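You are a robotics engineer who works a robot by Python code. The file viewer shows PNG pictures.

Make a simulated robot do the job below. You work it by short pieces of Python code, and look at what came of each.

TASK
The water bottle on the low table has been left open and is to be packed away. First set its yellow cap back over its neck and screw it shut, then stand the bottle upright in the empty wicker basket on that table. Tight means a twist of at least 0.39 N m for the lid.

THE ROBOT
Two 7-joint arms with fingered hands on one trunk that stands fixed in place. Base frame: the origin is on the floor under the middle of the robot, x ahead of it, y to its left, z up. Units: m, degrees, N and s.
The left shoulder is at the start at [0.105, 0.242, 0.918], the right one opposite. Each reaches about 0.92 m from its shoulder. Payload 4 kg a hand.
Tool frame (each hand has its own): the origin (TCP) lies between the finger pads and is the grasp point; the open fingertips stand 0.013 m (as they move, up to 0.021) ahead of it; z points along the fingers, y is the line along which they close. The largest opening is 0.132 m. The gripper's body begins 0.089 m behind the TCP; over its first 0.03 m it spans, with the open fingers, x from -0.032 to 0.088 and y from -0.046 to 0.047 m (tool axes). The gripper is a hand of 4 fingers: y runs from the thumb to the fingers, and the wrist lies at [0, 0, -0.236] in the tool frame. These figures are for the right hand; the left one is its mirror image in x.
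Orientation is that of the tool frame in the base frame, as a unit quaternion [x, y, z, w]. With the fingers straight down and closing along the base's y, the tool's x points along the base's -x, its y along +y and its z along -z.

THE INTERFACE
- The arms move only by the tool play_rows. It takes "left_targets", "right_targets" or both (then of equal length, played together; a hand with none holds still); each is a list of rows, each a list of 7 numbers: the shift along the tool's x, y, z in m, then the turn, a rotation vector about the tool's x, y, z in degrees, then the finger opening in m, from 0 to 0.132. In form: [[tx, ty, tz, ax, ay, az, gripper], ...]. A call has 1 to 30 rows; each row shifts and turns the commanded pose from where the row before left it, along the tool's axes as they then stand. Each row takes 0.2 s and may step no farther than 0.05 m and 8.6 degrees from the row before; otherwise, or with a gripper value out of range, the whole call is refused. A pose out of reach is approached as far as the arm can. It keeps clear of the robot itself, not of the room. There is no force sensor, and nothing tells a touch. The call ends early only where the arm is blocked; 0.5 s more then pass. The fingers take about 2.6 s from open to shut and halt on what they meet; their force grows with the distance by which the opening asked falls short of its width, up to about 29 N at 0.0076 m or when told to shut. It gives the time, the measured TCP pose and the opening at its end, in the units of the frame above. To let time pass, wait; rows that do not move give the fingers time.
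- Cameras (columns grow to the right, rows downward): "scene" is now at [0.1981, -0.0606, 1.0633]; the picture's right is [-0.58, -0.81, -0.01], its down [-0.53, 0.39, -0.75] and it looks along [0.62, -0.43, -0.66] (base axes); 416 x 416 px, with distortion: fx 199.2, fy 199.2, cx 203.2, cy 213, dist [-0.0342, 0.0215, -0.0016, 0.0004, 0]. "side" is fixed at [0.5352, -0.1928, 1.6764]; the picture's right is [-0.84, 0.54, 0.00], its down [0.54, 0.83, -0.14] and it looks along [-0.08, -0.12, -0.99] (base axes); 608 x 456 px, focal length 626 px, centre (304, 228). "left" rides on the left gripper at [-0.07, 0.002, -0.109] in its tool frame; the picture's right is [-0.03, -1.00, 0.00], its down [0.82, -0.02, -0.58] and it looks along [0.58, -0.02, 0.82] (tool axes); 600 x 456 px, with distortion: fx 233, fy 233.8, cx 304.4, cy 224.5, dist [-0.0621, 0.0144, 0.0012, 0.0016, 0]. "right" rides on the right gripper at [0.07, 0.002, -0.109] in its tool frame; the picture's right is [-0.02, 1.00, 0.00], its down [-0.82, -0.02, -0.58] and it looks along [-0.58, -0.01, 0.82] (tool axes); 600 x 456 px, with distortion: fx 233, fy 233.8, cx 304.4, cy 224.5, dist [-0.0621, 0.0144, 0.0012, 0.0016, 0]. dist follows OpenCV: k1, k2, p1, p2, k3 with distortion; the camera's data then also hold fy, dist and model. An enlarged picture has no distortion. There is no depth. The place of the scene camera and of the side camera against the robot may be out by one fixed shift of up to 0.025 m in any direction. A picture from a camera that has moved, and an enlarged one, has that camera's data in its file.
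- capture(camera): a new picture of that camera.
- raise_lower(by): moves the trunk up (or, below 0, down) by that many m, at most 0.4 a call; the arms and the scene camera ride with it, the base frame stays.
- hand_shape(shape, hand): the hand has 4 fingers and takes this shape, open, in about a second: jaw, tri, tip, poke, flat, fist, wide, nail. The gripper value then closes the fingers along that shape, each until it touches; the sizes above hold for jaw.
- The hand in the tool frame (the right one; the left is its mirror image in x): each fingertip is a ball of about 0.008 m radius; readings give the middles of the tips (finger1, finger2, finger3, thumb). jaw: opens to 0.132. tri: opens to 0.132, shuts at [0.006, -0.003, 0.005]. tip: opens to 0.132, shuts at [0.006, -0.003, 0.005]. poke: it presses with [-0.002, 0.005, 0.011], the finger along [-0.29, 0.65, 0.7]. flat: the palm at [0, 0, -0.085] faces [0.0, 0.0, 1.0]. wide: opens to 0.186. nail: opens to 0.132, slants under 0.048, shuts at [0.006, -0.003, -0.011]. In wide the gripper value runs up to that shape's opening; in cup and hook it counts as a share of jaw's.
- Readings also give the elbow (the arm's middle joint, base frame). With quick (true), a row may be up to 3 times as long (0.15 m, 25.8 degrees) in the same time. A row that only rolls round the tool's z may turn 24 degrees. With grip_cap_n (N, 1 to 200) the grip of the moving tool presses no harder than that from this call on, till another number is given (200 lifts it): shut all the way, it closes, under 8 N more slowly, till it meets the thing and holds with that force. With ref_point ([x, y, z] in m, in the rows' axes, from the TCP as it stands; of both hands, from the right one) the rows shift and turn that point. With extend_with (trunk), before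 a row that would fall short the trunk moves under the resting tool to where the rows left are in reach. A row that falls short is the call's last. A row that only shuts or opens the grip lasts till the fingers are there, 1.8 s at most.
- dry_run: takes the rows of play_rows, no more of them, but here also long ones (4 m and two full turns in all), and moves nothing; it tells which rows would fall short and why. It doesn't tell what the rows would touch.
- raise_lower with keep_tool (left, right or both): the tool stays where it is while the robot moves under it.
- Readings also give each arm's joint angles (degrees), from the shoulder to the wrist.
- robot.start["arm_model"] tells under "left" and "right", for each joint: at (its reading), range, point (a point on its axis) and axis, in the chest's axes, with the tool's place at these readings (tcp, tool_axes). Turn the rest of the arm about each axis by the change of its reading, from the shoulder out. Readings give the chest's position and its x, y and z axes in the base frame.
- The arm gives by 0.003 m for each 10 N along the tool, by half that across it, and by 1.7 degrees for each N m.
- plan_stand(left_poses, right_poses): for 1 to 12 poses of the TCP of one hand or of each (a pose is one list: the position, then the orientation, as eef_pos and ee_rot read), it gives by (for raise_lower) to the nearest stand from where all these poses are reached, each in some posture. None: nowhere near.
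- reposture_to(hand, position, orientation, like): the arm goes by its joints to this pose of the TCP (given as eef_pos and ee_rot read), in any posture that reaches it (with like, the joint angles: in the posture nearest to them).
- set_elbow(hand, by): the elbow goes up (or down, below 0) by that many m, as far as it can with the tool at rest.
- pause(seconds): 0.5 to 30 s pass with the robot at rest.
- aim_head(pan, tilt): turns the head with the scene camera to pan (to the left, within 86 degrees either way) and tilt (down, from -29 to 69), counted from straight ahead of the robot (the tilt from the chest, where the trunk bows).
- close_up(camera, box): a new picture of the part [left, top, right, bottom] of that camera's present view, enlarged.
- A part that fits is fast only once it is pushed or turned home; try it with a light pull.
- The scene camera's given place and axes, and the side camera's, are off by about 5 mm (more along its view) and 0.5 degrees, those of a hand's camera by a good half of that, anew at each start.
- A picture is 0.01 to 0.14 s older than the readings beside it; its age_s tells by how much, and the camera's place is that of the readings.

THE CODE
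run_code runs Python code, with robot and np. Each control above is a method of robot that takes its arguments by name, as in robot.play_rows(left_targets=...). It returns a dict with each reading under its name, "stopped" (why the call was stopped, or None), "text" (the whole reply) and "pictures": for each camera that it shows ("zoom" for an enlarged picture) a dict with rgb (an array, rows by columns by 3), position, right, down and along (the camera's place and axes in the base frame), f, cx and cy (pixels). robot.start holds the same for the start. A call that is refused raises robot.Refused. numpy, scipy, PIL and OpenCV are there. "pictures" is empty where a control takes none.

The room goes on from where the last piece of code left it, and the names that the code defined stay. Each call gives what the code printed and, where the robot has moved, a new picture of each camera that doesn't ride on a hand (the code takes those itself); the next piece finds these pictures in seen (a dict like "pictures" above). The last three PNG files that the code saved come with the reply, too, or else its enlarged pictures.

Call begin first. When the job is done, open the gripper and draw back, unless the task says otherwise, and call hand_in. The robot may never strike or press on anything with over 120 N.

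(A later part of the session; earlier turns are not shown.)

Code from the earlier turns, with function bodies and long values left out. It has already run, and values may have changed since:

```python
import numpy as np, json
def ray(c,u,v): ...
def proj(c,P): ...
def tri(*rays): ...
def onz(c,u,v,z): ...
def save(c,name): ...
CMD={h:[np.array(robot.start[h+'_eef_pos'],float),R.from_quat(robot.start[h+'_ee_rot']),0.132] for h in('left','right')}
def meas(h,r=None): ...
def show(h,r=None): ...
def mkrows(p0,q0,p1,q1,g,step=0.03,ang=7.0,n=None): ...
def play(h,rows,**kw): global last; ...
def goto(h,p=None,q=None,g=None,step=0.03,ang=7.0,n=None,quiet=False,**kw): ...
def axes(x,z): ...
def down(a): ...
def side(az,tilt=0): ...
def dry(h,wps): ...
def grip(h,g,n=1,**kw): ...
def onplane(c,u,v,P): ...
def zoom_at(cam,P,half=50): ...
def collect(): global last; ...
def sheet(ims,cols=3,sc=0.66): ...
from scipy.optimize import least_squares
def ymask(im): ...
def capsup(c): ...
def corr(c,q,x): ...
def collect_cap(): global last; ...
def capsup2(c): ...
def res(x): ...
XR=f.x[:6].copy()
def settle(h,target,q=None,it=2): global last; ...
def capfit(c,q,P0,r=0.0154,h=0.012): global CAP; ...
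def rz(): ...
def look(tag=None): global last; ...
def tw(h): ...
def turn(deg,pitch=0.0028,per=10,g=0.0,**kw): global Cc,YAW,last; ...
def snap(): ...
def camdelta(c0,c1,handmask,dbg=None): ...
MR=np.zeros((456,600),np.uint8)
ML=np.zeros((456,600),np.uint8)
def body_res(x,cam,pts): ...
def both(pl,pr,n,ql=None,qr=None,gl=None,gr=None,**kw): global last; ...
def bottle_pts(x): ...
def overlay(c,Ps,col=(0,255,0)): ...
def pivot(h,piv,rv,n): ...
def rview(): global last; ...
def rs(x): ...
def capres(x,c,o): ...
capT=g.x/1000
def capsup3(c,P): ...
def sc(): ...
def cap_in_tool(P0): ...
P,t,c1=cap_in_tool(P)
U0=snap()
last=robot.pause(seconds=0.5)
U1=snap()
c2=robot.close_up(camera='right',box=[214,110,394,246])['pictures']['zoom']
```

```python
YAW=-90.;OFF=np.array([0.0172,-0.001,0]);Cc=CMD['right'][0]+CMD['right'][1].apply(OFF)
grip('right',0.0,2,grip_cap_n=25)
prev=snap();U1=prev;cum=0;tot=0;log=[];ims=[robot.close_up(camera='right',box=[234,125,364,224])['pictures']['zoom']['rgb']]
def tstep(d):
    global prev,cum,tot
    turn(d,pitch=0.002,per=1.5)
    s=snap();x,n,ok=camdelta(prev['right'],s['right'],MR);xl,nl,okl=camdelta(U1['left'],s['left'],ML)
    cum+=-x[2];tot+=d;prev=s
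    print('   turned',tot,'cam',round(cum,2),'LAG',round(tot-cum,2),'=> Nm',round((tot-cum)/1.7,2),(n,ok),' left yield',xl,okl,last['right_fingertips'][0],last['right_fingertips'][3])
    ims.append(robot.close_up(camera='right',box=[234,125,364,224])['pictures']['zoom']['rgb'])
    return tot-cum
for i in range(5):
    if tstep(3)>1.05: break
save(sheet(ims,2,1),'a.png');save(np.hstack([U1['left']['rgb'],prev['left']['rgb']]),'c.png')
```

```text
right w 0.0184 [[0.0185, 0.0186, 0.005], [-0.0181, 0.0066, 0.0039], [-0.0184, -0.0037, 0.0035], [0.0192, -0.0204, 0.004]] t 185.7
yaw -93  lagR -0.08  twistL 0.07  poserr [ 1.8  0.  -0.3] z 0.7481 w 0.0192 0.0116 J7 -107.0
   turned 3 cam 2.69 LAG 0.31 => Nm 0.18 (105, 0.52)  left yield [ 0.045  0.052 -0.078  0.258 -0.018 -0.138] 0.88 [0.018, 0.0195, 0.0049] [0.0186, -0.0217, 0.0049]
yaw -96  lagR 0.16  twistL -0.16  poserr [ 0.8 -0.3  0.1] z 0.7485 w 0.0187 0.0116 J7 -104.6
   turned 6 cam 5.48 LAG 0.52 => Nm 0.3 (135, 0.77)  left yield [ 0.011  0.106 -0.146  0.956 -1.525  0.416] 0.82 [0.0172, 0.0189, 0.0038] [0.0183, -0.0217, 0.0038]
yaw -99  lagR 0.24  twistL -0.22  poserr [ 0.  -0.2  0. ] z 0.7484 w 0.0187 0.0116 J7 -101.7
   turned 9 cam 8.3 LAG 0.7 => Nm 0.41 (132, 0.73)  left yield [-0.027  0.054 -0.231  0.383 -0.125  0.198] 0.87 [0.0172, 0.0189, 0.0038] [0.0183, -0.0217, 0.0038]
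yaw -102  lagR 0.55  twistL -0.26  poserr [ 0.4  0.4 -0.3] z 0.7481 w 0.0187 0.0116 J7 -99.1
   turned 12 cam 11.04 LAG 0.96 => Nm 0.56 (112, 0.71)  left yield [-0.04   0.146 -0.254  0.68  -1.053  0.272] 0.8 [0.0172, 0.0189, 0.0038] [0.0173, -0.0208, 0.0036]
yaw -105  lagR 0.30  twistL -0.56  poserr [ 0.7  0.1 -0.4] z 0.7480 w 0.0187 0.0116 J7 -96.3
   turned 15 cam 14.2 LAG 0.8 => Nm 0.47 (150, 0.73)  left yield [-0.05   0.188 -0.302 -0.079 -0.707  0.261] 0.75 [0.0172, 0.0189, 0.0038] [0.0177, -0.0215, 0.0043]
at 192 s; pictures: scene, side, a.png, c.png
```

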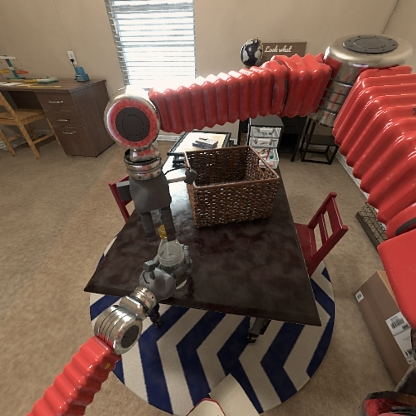

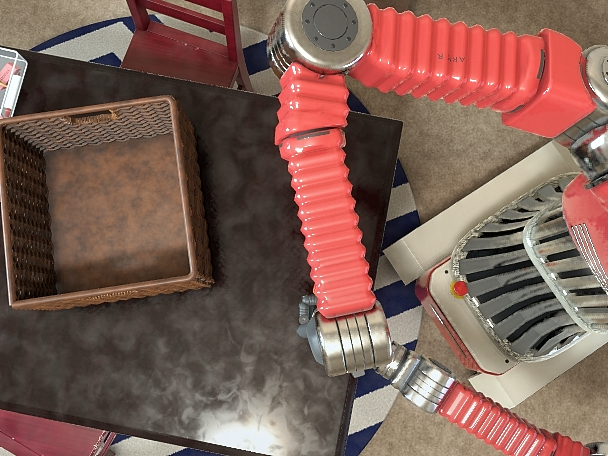

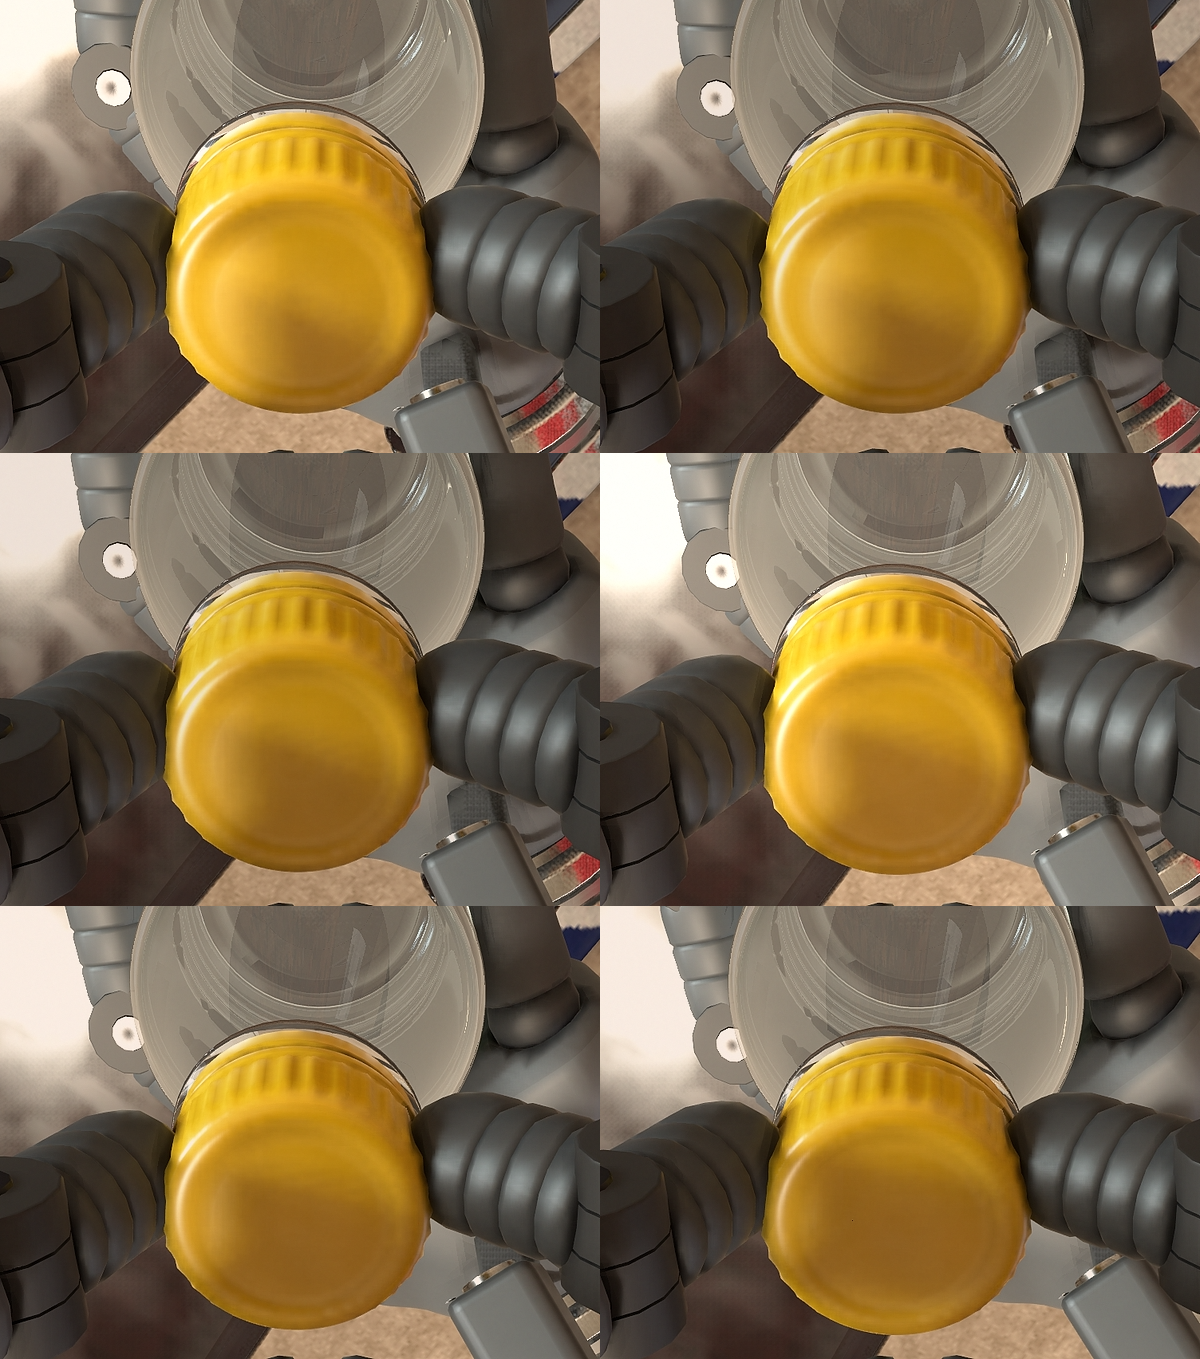

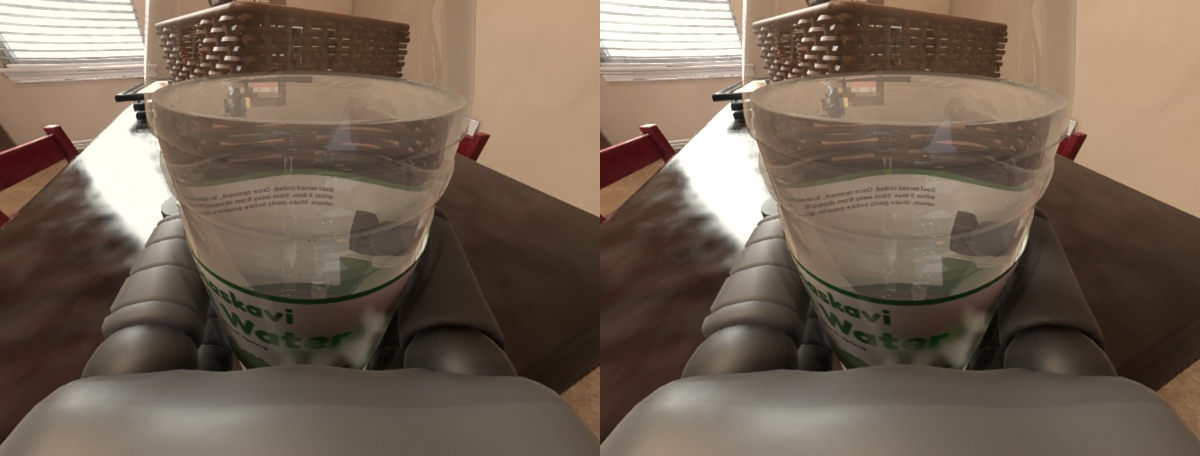

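```python
ims=[];lims=[]
for i in range(6):
    lag=tstep(4)
    xl=camdelta(U1['left'],prev['left'],ML)[0]
    if -xl[2]>0.9 or lag>1.7 or abs(last['right_fingertips'][0][0]-last['right_fingertips'][3][0])>0.007: break
save(sheet(ims,2,1),'a.png');save(np.hstack([U1['left']['rgb'],prev['left']['rgb']]),'c.png')
```

```text
yaw -109  lagR 0.20  twistL -0.14  poserr [-0.  -1.3  0.2] z 0.7485 w 0.0181 0.0115 J7 -92.3
   turned 19 cam 18.34 LAG 0.66 => Nm 0.39 (86, 0.55)  left yield [-0.344  0.376 -0.037 11.454 -0.239 -2.014] 0.49 [0.0178, 0.0169, 0.004] [0.0189, -0.0199, 0.0043]
yaw -113  lagR 0.32  twistL -0.21  poserr [ 0.  -1.6 -0.4] z 0.7479 w 0.0182 0.0115 J7 -88.9
   turned 23 cam 22.07 LAG 0.93 => Nm 0.55 (82, 0.52)  left yield [-0.316  0.488  0.111 -0.204 -0.952  0.559] 0.41 [0.0178, 0.0169, 0.004] [0.0195, -0.0195, 0.0038]
yaw -117  lagR 0.60  twistL -0.39  poserr [-0.2  0.4  0.6] z 0.7489 w 0.0183 0.0115 J7 -85.4
   turned 27 cam 25.9 LAG 1.1 => Nm 0.65 (143, 0.53)  left yield [-0.258  0.664  0.147 -8.877  1.814  3.29 ] 0.45 [0.0178, 0.0169, 0.004] [0.0195, -0.0195, 0.0038]
yaw -121  lagR 0.08  twistL -0.20  poserr [-1.  -2.7 -1. ] z 0.7473 w 0.0161 0.011 J7 -81.5
   turned 31 cam 30.23 LAG 0.77 => Nm 0.45 (168, 0.46)  left yield [-0.611  1.038  0.601 -0.038 -0.254  0.8  ] 0.27 [0.0176, 0.0137, 0.0023] [0.019, -0.0145, 0.002]
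yaw -125  lagR -0.23  twistL -0.12  poserr [-0.2 -1.4 -0.4] z 0.7479 w 0.0133 0.011 J7 -77.0
   turned 35 cam 34.42 LAG 0.58 => Nm 0.34 (98, 0.5)  left yield [-0.924  1.335 -0.701 48.228 44.202 -8.024] 0.45 [0.0183, 0.0106, 0.0021] [0.0203, -0.0133, 0.0015]
yaw -129  lagR 0.08  twistL -0.48  poserr [-1.1 -1.8 -2. ] z 0.7462 w 0.0133 0.011 J7 -73.5
   turned 39 cam 38.2 LAG 0.8 => Nm 0.47 (231, 0.52)  left yield [-0.616  1.507  0.489 -0.753  0.338  1.297] 0.27 [0.0181, 0.0093, 0.0014] [0.0203, -0.0133, 0.0015]
at 201 s; pictures: scene, side, a.png, c.png
```

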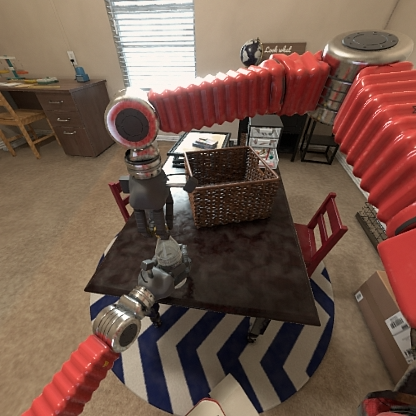

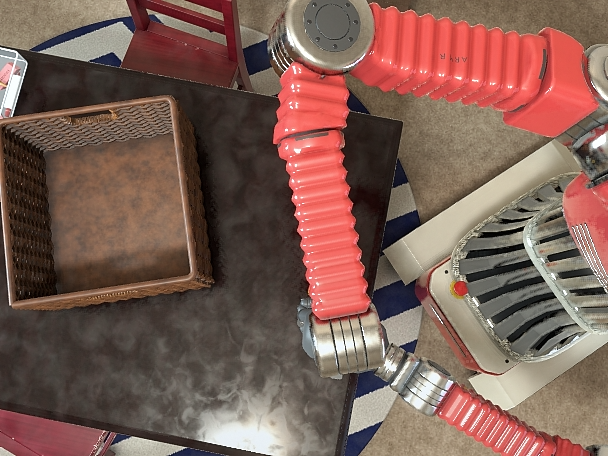

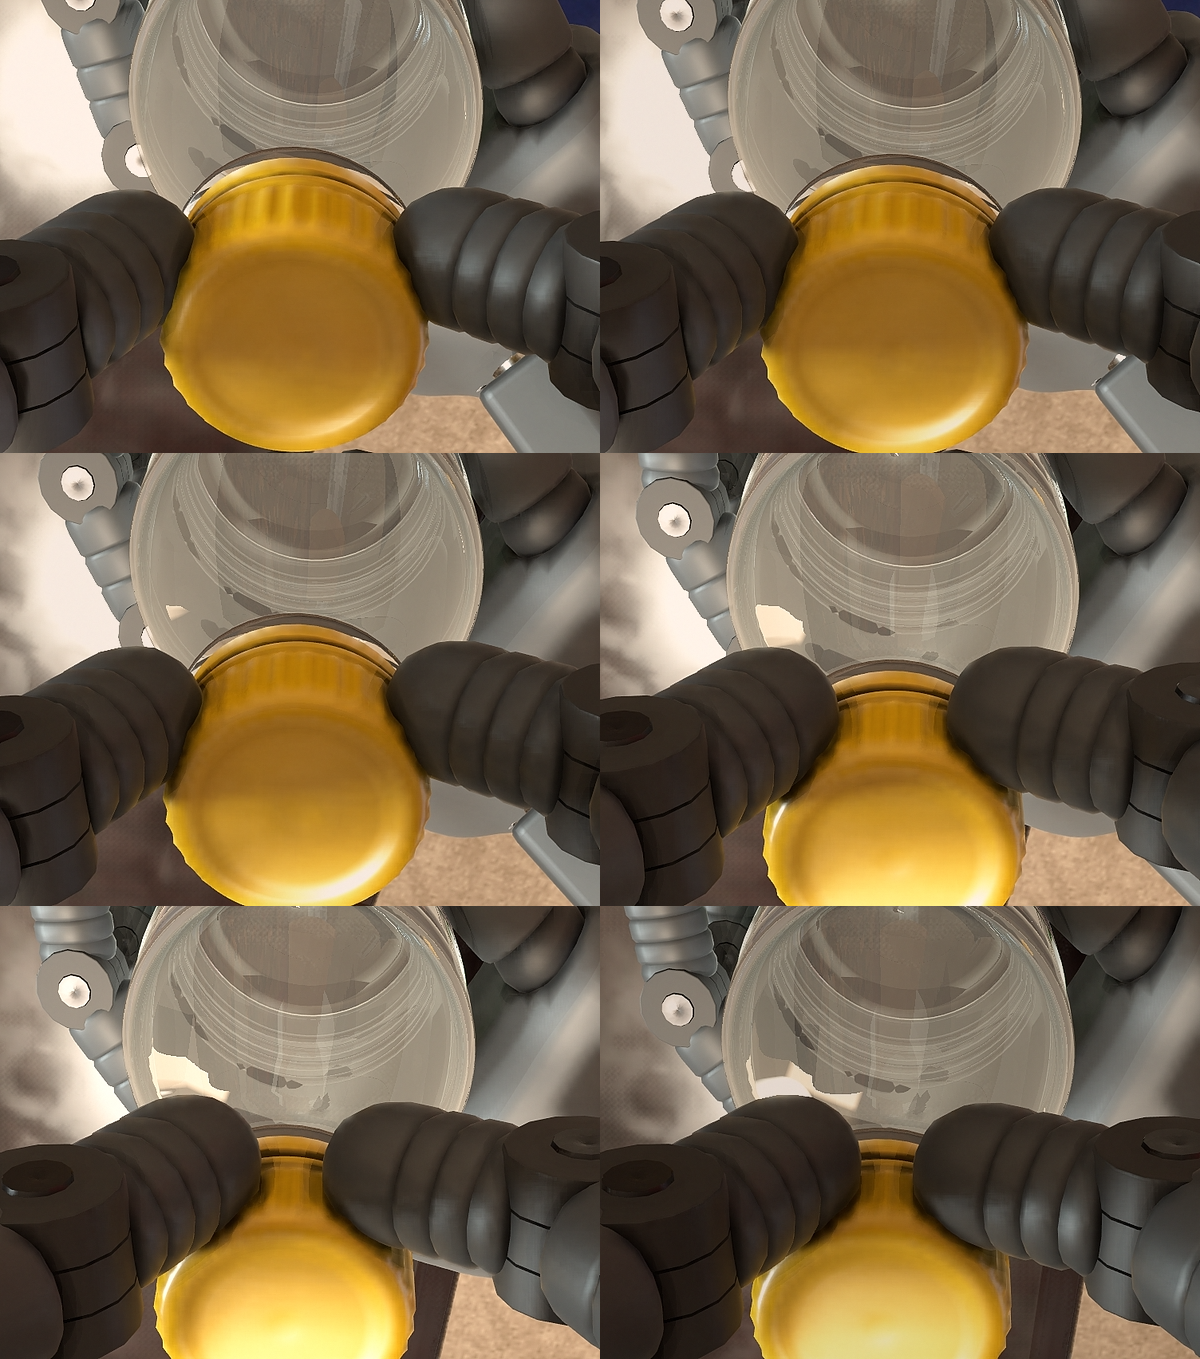

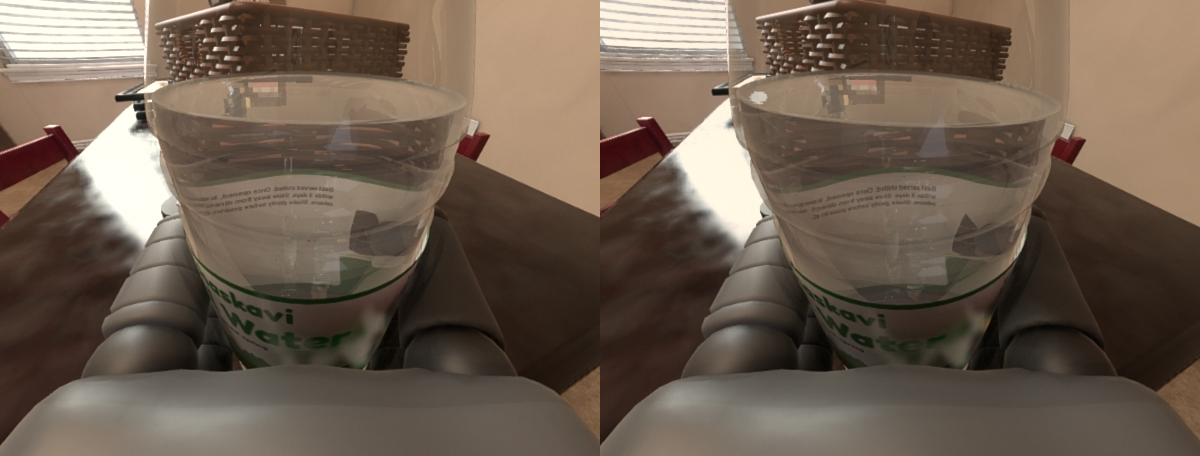

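```python
ims=[rz()['rgb']]
for g_ in (0.022,0.032,0.05):
    grip('right',g_,2);last=robot.pause(seconds=0.5);print(last['right_fingertips']);ims.append(rz()['rgb'])
    t=np.array(last['right_fingertips'])
    if g_>0.03 and (abs(t[0,1]+t[3,1])>0.008 or abs(t[1,1]+t[2,1])>0.008): break
show('left');show('right')
save(sheet(ims,2,1),'a.png');save(sc(),'b.png')
```

```text
right w 0.0214 [[0.0182, 0.0139, 0.0017], [-0.0176, 0.0079, 0.004], [-0.0173, -0.0068, 0.0044], [0.0187, -0.0176, 0.0021]] t 203.1
[[0.0182, 0.0139, 0.0017], [-0.0176, 0.0079, 0.004], [-0.0173, -0.0068, 0.0044], [0.0201, -0.0175, 0.0018]]
right w 0.0329 [[0.0181, 0.0241, 0.005], [-0.0183, 0.0237, 0.0049], [-0.0185, -0.024, 0.0041], [0.0193, -0.0237, 0.0051]] t 205.0
[[0.0181, 0.0241, 0.005], [-0.0183, 0.0237, 0.0049], [-0.0185, -0.024, 0.0041], [0.0193, -0.0237, 0.0051]]
right w 0.0499 [[0.0177, 0.0329, 0.0051], [-0.0178, 0.0337, 0.0054], [-0.0177, -0.0331, 0.004], [0.0194, -0.0325, 0.0048]] t 206.5
[[0.0177, 0.0329, 0.0051], [-0.0178, 0.0337, 0.0054], [-0.0177, -0.0331, 0.004], [0.0194, -0.0325, 0.0048]]
left t 207.1 pos [ 0.5214 -0.2255  0.6083] err_mm [ 3.1 -1.4  0.6] roterr [0.04 0.54 0.3 ] w 0.011 J [45.3, 9.8, -63.6, 92.5, -140.7, 9.0, -101.7] stop None
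right t 207.1 pos [ 0.5093 -0.1664  0.7491] err_mm [1.5 0.4 0.9] roterr [0.36 0.3  0.07] w 0.0499 J [-49.9, 138.7, 73.6, 112.1, 104.3, -82.9, -73.6] stop None
at 207 s; pictures: scene, side, a.png, b.png
```

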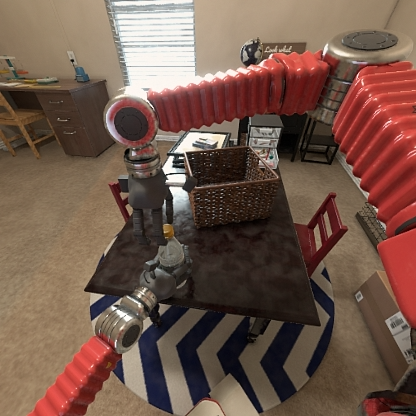

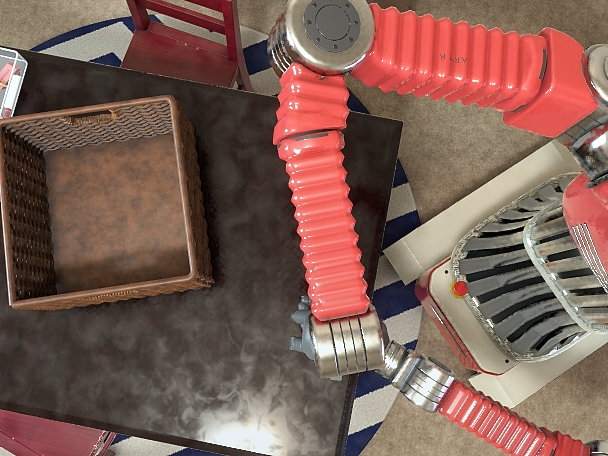

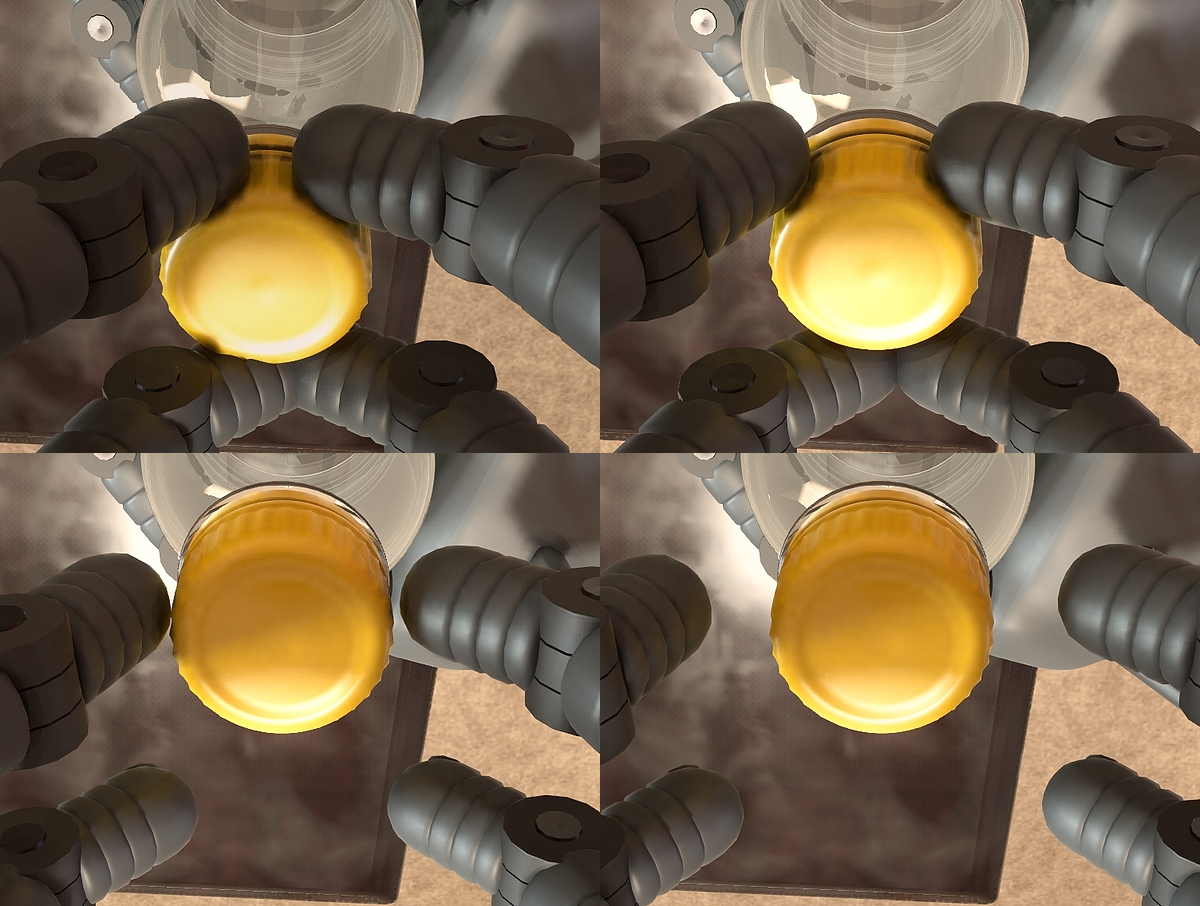

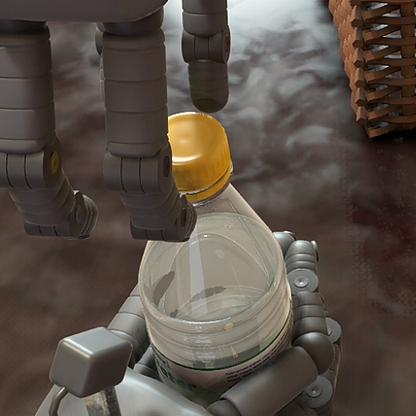

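```python
P,t,c1=cap_in_tool(np.array([0.4985,-0.1795,0.751]))
goto('right',[P[0]-0.001,P[1]-0.0005,0.7485],down(-120),step=0.005,ang=5);last=robot.pause(seconds=0.5)
goto('right',None,down(-80),ang=10);goto('right',None,down(-90),ang=3);last=robot.pause(seconds=0.5)
P,t,c1=cap_in_tool(P)
for i in range(2):
    e=np.array([t[0],t[1],np.clip(t[2]+0.002,-0.001,0.001)])
    if np.linalg.norm(e[:2])<0.0008: break
    goto('right',CMD['right'][0]+CMD['right'][1].apply(e));last=robot.pause(seconds=0.5);P,t,c1=cap_in_tool(P)
def roll(d,g,per=2,**kw):
    global last
    n=max(1,int(np.ceil(abs(d)/per)));r=play('right',[[0,0,0,0,0,d/n,g]]*n,**kw)
    if not r['stopped']: last=robot.pause(seconds=0.5)
    return r
def cz(): return robot.close_up(camera='right',box=[244,150,354,234])['pictures']['zoom']
roll(-6,0.05);roll(6,0.05)
REF={0:(snap(),cz())}
for a in range(5,51,5):
    roll(5,0.05);REF[a]=(snap(),cz())
print([REF[a][0]['r']['right_joint angles'][6] for a in REF])
roll(-56,0.05,per=10);roll(6,0.05)
s=snap();print('repeat',camdelta(REF[0][0]['right'],s['right'],MR),last['right_joint angles'])
P,t,c1=cap_in_tool(P)
save(sheet([REF[0][1]['rgb'],cz()['rgb'],REF[25][1]['rgb'],REF[50][1]['rgb']],2,1),'a.png')
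```

```text
cap [ 0.4951 -0.1876  0.7658] in tool [ 0.0255 -0.0025 -0.0165]
right t 208.7 pos [ 0.4958 -0.1886  0.7493] err_mm [ 1.7 -0.5  0.8] roterr [0.4  0.23 0.25] w 0.05 J [-49.1, 134.4, 73.2, 115.9, 103.7, -83.3, -82.6] stop None
right t 210.5 pos [ 0.4956 -0.1888  0.7493] err_mm [ 1.5 -0.7  0.8] roterr [0.22 0.26 0.27] w 0.05 J [-51.0, 133.9, 75.9, 116.0, 102.8, -84.9, -122.3] stop None
right t 211.7 pos [ 0.4962 -0.1888  0.7493] err_mm [ 2.1 -0.7  0.8] roterr [ 0.41  0.24 -0.  ] w 0.05 J [-50.9, 133.9, 75.8, 115.9, 102.9, -84.9, -112.4] stop None
cap [ 0.4994 -0.1794  0.7513] in tool [-0.0095 -0.0031 -0.0019]
right t 212.7 pos [ 0.4981 -0.178   0.7489] err_mm [0.9 0.6 0.5] roterr [0.24 0.24 0.16] w 0.05 J [-50.9, 135.6, 75.8, 115.1, 103.2, -84.5, -111.5] stop None
cap [ 0.4986 -0.1776  0.7509] in tool [-0.0005 -0.0005 -0.002 ]
[-111.7, -107.3, -102.1, -97.4, -92.3, -87.2, -82.1, -77.2, -72.3, -67.0, -62.4]
repeat (array([ 0.049,  0.049, -0.053,  0.24 , -0.069, -0.783]), 285, 0.89) [-49.9, 135.8, 75.0, 114.8, 104.0, -84.2, -111.9]
cap [ 0.4994 -0.179   0.7509] in tool [ 0.0008 -0.0016 -0.0032]
at 235 s; pictures: scene, side, a.png
```

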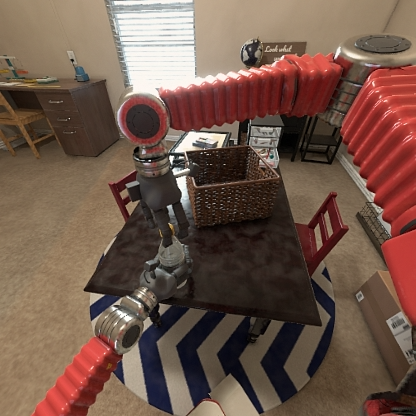

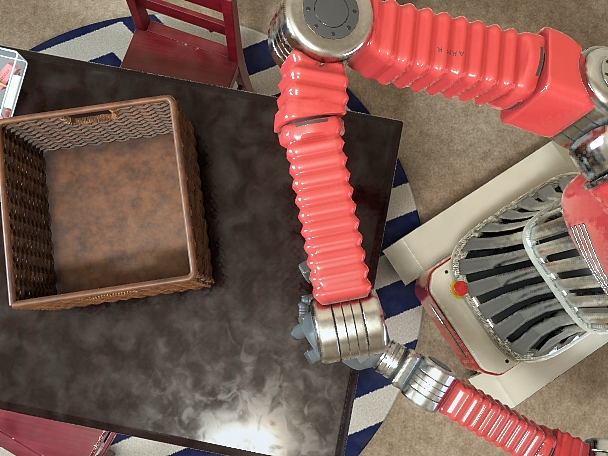

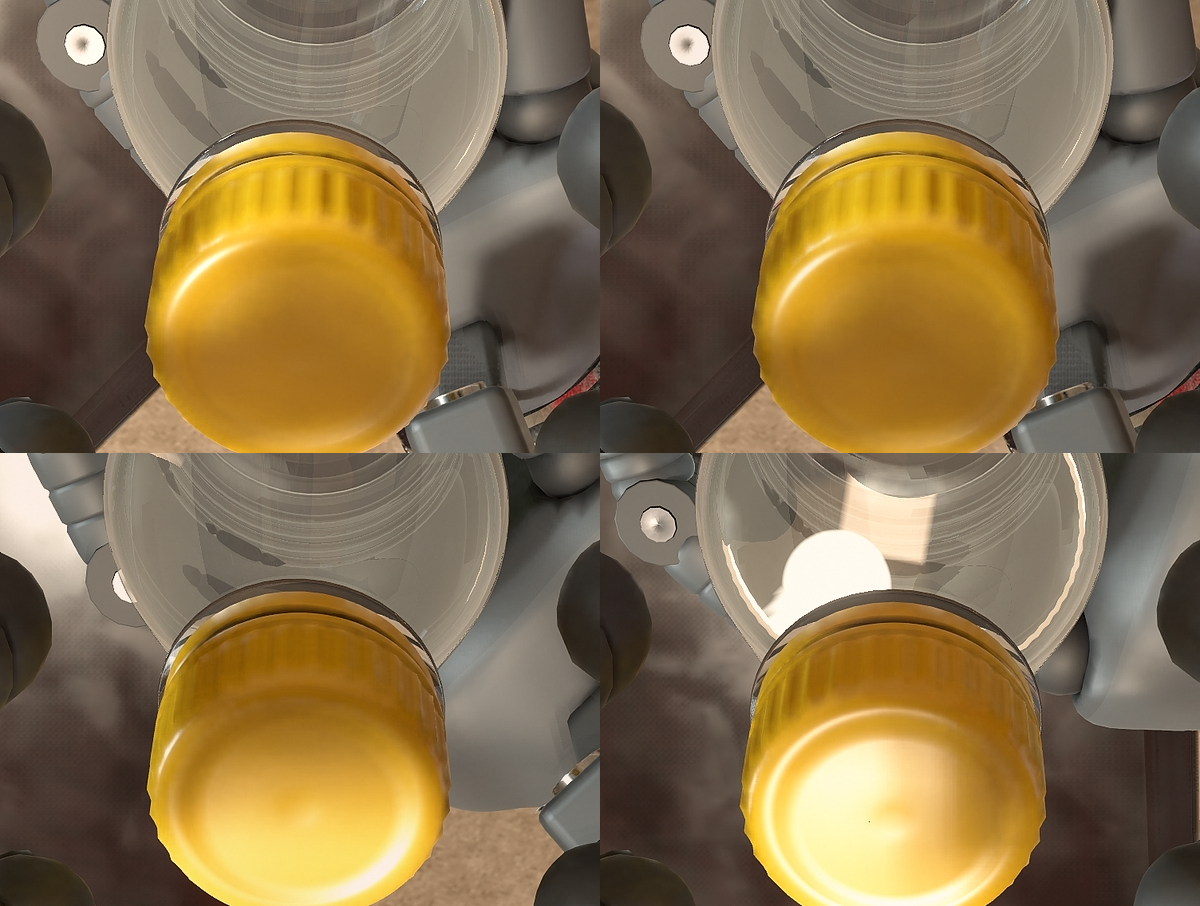

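```python
ANG=0;L0=snap()
grip('right',0.0,4,grip_cap_n=10);last=robot.pause(seconds=0.5)
def gauge():
    s=snap();x,n,ok=camdelta(REF[ANG][0]['right'],s['right'],MR);xl,nl,okl=camdelta(L0['left'],s['left'],ML)
    t=np.array(last['right_fingertips'])*1000
    print('ang',ANG,'LAG %.2f => %.2f Nm'%(x[2],x[2]/1.7),x[[0,1,3,4,5]],ok,'| left',xl[2],okl,'| w',last['right_gripper_width'],'y',t[:,1],'z',t[:,2],'x',t[:,0])
    return x[2],t
gauge();ims=[rz()['rgb']]
for i in range(5):
    roll(5,0.0,per=5);ANG+=5;lag,t=gauge();ims.append(rz()['rgb'])
    if lag>0.95 or abs(t[:,1].mean())>3.5 or min(t[0,1],-t[2,1])<1: break
save(sheet(ims,2,1),'a.png')
```

```text
right w 0.0089 [[0.018, 0.0121, 0.0051], [-0.0177, 0.0071, 0.0039], [-0.0175, -0.0083, 0.0039], [0.0192, -0.0124, 0.005]] t 238.2
ang 0 LAG -0.04 => -0.03 Nm [ 0.009  0.065  0.56   0.039 -1.037] 0.92 | left 0.015 0.87 | w 0.0087 y [ 12.1   7.1  -8.3 -12.4] z [5.1 3.9 3.9 5.1] x [ 18.  -17.7 -17.5  18.8]
ang 5 LAG -0.17 => -0.10 Nm [-0.183 -0.139 -0.187 -0.217 -0.374] 0.72 | left -0.141 0.87 | w 0.0074 y [ 11.9   6.1  -8.3 -12.4] z [4.2 3.4 3.9 3.9] x [ 17.8 -18.6 -17.5  18.6]
ang 10 LAG 0.14 => 0.08 Nm [-0.189 -0.039  0.335  0.574 -1.602] 0.77 | left -0.292 0.76 | w 0.0074 y [  9.5   6.5  -7.4 -11.8] z [4.2 3.9 3.7 5.1] x [ 17.8 -17.6 -18.4  18.1]
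ang 15 LAG 0.15 => 0.09 Nm [-0.263 -0.02  -0.219  0.05  -0.888] 0.8 | left -0.375 0.67 | w 0.0073 y [  9.5   6.5  -6.7 -12.8] z [4.2 3.9 3.9 5.3] x [ 17.8 -17.6 -17.8  20. ]
ang 20 LAG 0.31 => 0.18 Nm [-0.248  0.136  0.73   0.667 -1.739] 0.68 | left -0.489 0.68 | w 0.0069 y [  9.5   6.5  -5.6 -11.2] z [4.2 3.9 3.3 5.1] x [ 17.8 -17.6 -18.3  18.5]
ang 25 LAG 0.62 => 0.36 Nm [-0.31  -0.172 -0.163  0.651 -2.258] 0.7 | left -0.59 0.7 | w 0.0065 y [  9.    4.9  -4.2 -11.2] z [4.3 3.8 3.3 5.1] x [ 18.  -18.1 -18.   18.5]
at 245 s; pictures: scene, side, a.png
```

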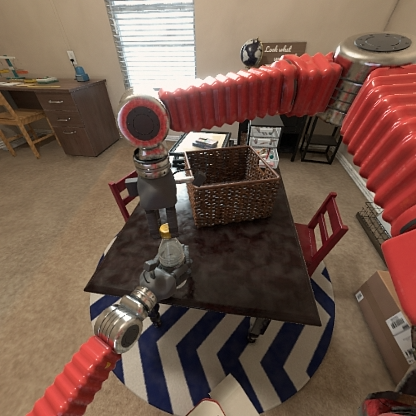

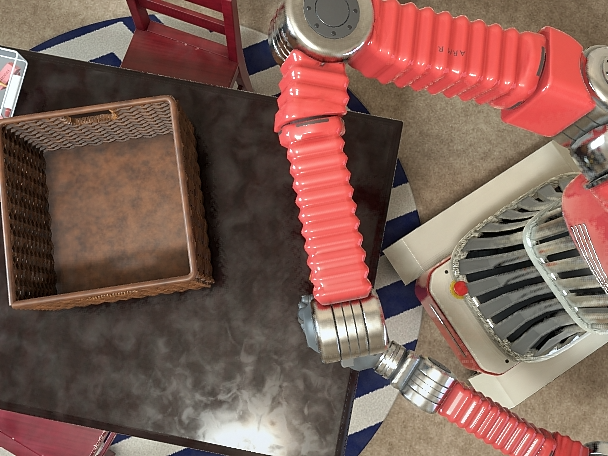

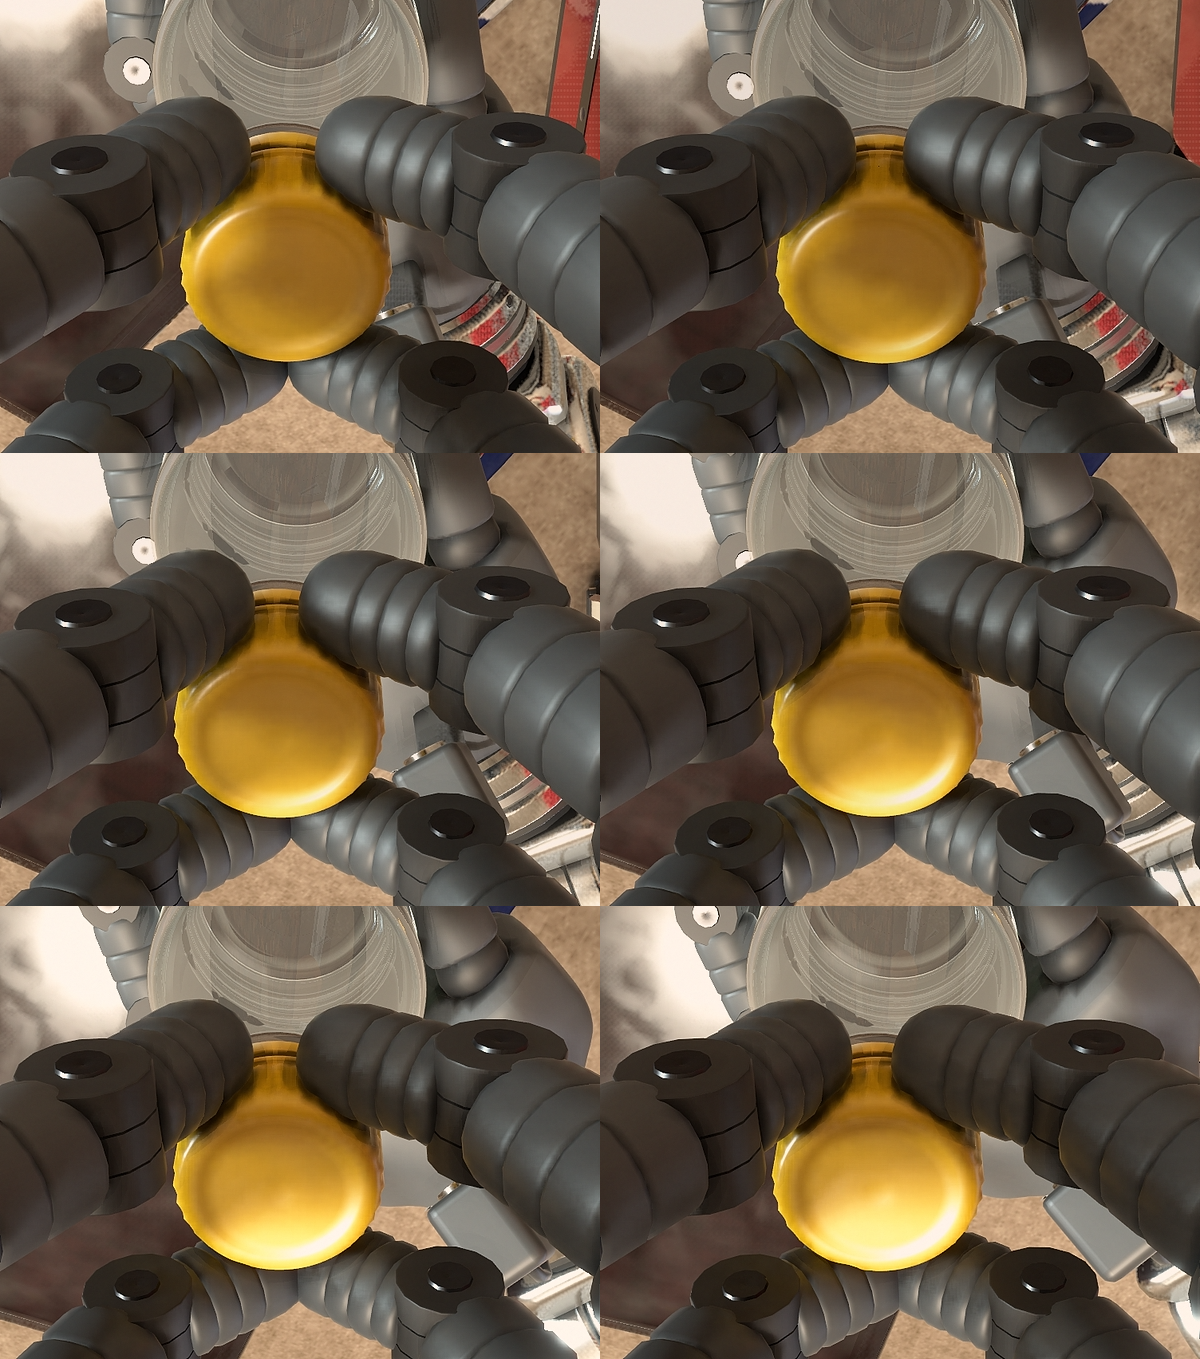

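```python
ims=[]
for i in range(5):
    roll(5,0.0,per=5);ANG+=5;lag,t=gauge();ims.append(rz()['rgb'])
    if lag>1.15 or abs(t[:,1].mean())>3.5 or min(t[0,1],-t[2,1])<0: break
save(sheet(ims,2,1),'a.png')
s=snap();save(np.hstack([L0['left']['rgb'],s['left']['rgb']]),'c.png')
```

```text
ang 30 LAG 0.57 => 0.33 Nm [-0.396  0.092  1.048  0.698 -2.003] 0.67 | left -0.661 0.75 | w 0.0065 y [  8.1   4.9  -2.4 -11.2] z [3.  3.8 3.4 5.1] x [ 17.7 -18.1 -18.5  18.5]
ang 35 LAG 0.99 => 0.59 Nm [-0.315  0.322  2.191 -0.042 -1.03 ] 0.73 | left -0.799 0.58 | w 0.0065 y [  7.7   4.9  -2.  -11.2] z [3.1 3.8 2.1 5.1] x [ 17.3 -18.1 -17.8  18.5]
ang 40 LAG 0.87 => 0.51 Nm [-0.292  0.215  1.663 -0.391 -1.242] 0.64 | left -0.681 0.71 | w 0.0065 y [  6.3   4.9  -1.5 -11.2] z [2.7 3.8 2.6 5.1] x [ 18.4 -18.1 -18.7  18.5]
ang 45 LAG 0.93 => 0.55 Nm [-0.364  0.374  2.234 -1.145 -1.517] 0.72 | left -0.64 0.72 | w 0.0067 y [  5.5   5.9  -0.4 -12.8] z [1.6 4.  2.1 5.1] x [ 18.2 -18.6 -17.6  18.7]
ang 50 LAG 1.07 => 0.63 Nm [-0.63   0.361  1.213  0.399  0.582] 0.79 | left -0.74 0.57 | w 0.0071 y [  5.5   5.5  -0.4 -12.8] z [1.6 5.2 2.1 5.1] x [ 18.2 -17.9 -17.6  18.7]
at 250 s; pictures: scene, side, a.png, c.png
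```

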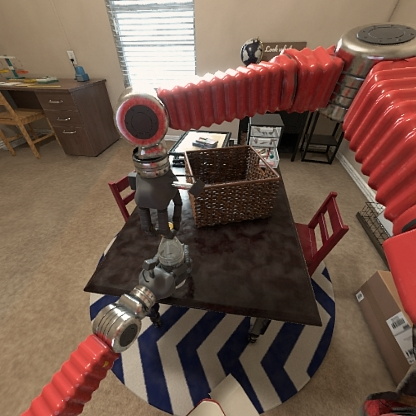

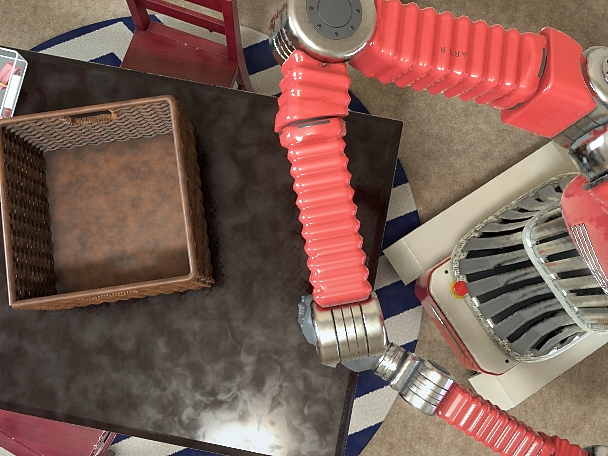

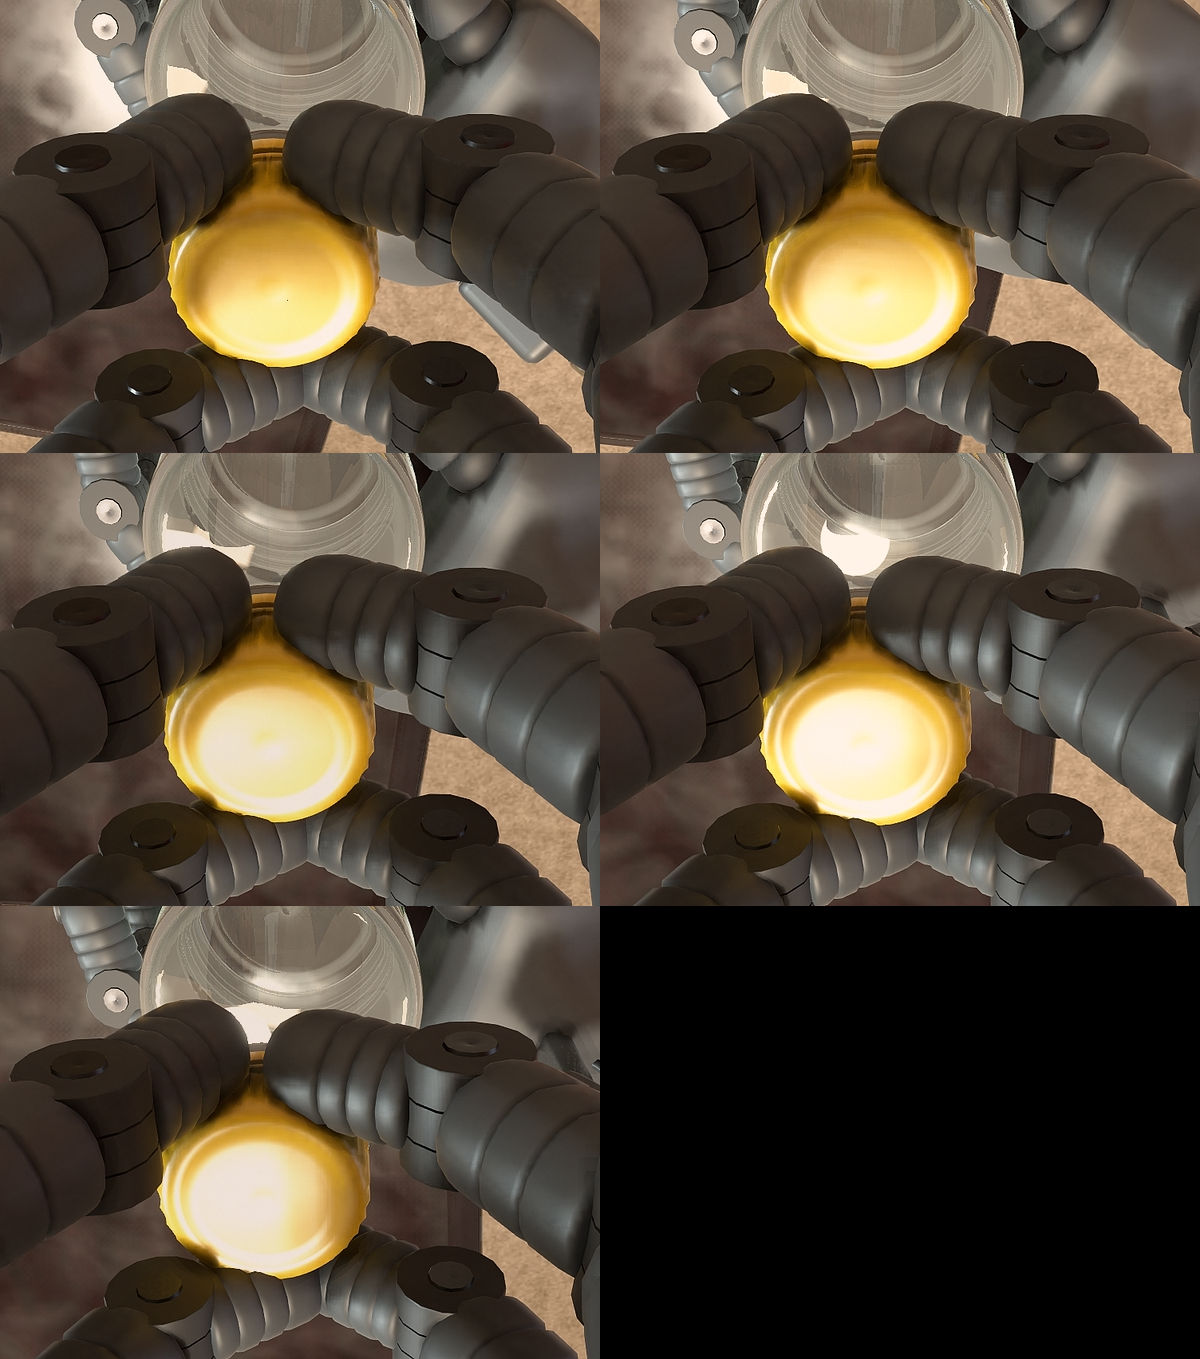

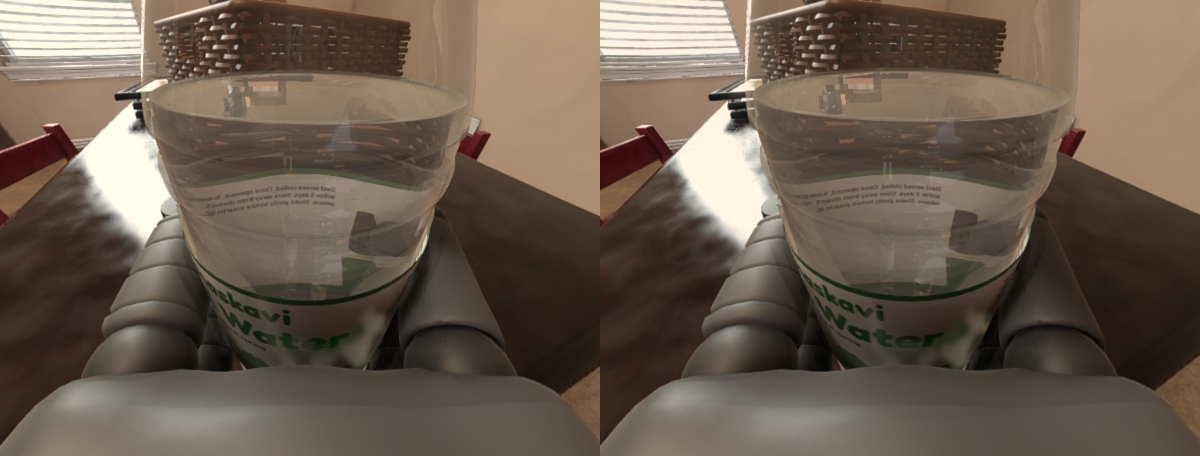

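```python
B0=snap();ims=[]
for g_ in (0.014,0.024,0.036,0.05):
    grip('right',g_,2);last=robot.pause(seconds=0.5);lag,t=gauge();ims.append(rz()['rgb'])
    if g_>0.02 and abs(t[:,1].mean())>3: break
B1=snap()
print('spring-back right',camdelta(B0['right'],B1['right'],MR),'left',camdelta(B0['left'],B1['left'],ML))
ims.append(cz()['rgb']);ims.append(REF[50][1]['rgb'])
save(sheet(ims,2,1),'a.png');save(sc(),'b.png')
```

```text
right w 0.0161 [[0.018, 0.0118, 0.0033], [-0.018, 0.0076, 0.0037], [-0.019, -0.0043, 0.0025], [0.0189, -0.0171, 0.005]] t 251.9
ang 50 LAG -0.10 => -0.06 Nm [-0.223  0.073  0.322 -0.407  0.932] 0.85 | left -0.168 0.79 | w 0.014 y [ 10.8   8.8  -4.3 -17.1] z [3.  3.6 2.5 5. ] x [ 18.1 -18.5 -19.   18.9]
right w 0.0227 [[0.0176, 0.016, 0.0041], [-0.0178, 0.0146, 0.0035], [-0.0174, -0.0108, 0.002], [0.019, -0.0202, 0.0046]] t 254.1
ang 50 LAG -0.13 => -0.07 Nm [-0.325  0.013  0.291  0.495  2.347] 0.8 | left -0.039 0.85 | w 0.0217 y [ 16.   14.6 -10.  -20.2] z [4.1 3.5 2.8 4.6] x [ 17.6 -17.8 -17.8  19. ]
right w 0.0367 [[0.0184, 0.0255, 0.0047], [-0.0181, 0.025, 0.0056], [-0.0176, -0.0249, 0.0048], [0.0188, -0.0262, 0.0047]] t 255.5
ang 50 LAG -0.12 => -0.07 Nm [-0.294  0.015  0.168  0.154  2.309] 0.79 | left -0.014 0.82 | w 0.0369 y [ 25.7  25.  -24.9 -26.2] z [4.8 5.6 4.8 4.7] x [ 18.1 -18.1 -17.6  18.8]
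right w 0.0499 [[0.0179, 0.0327, 0.0045], [-0.0174, 0.0331, 0.0048], [-0.0181, -0.0325, 0.0053], [0.019, -0.0323, 0.0046]] t 257.1
ang 50 LAG -0.10 => -0.06 Nm [-0.29   0.007  0.072  0.119  2.274] 0.79 | left -0.022 0.81 | w 0.0499 y [ 32.7  33.1 -32.5 -32.3] z [4.5 4.8 5.3 4.6] x [ 17.9 -17.4 -18.1  19. ]
spring-back right (array([ 0.266, -0.341, -1.194, -1.298,  0.415,  1.743]), 369, 0.85) left (array([-0.283,  0.112,  0.797, -2.14 ,  0.659,  1.249]), 95, 0.56)
at 258 s; pictures: scene, side, a.png, b.png
```

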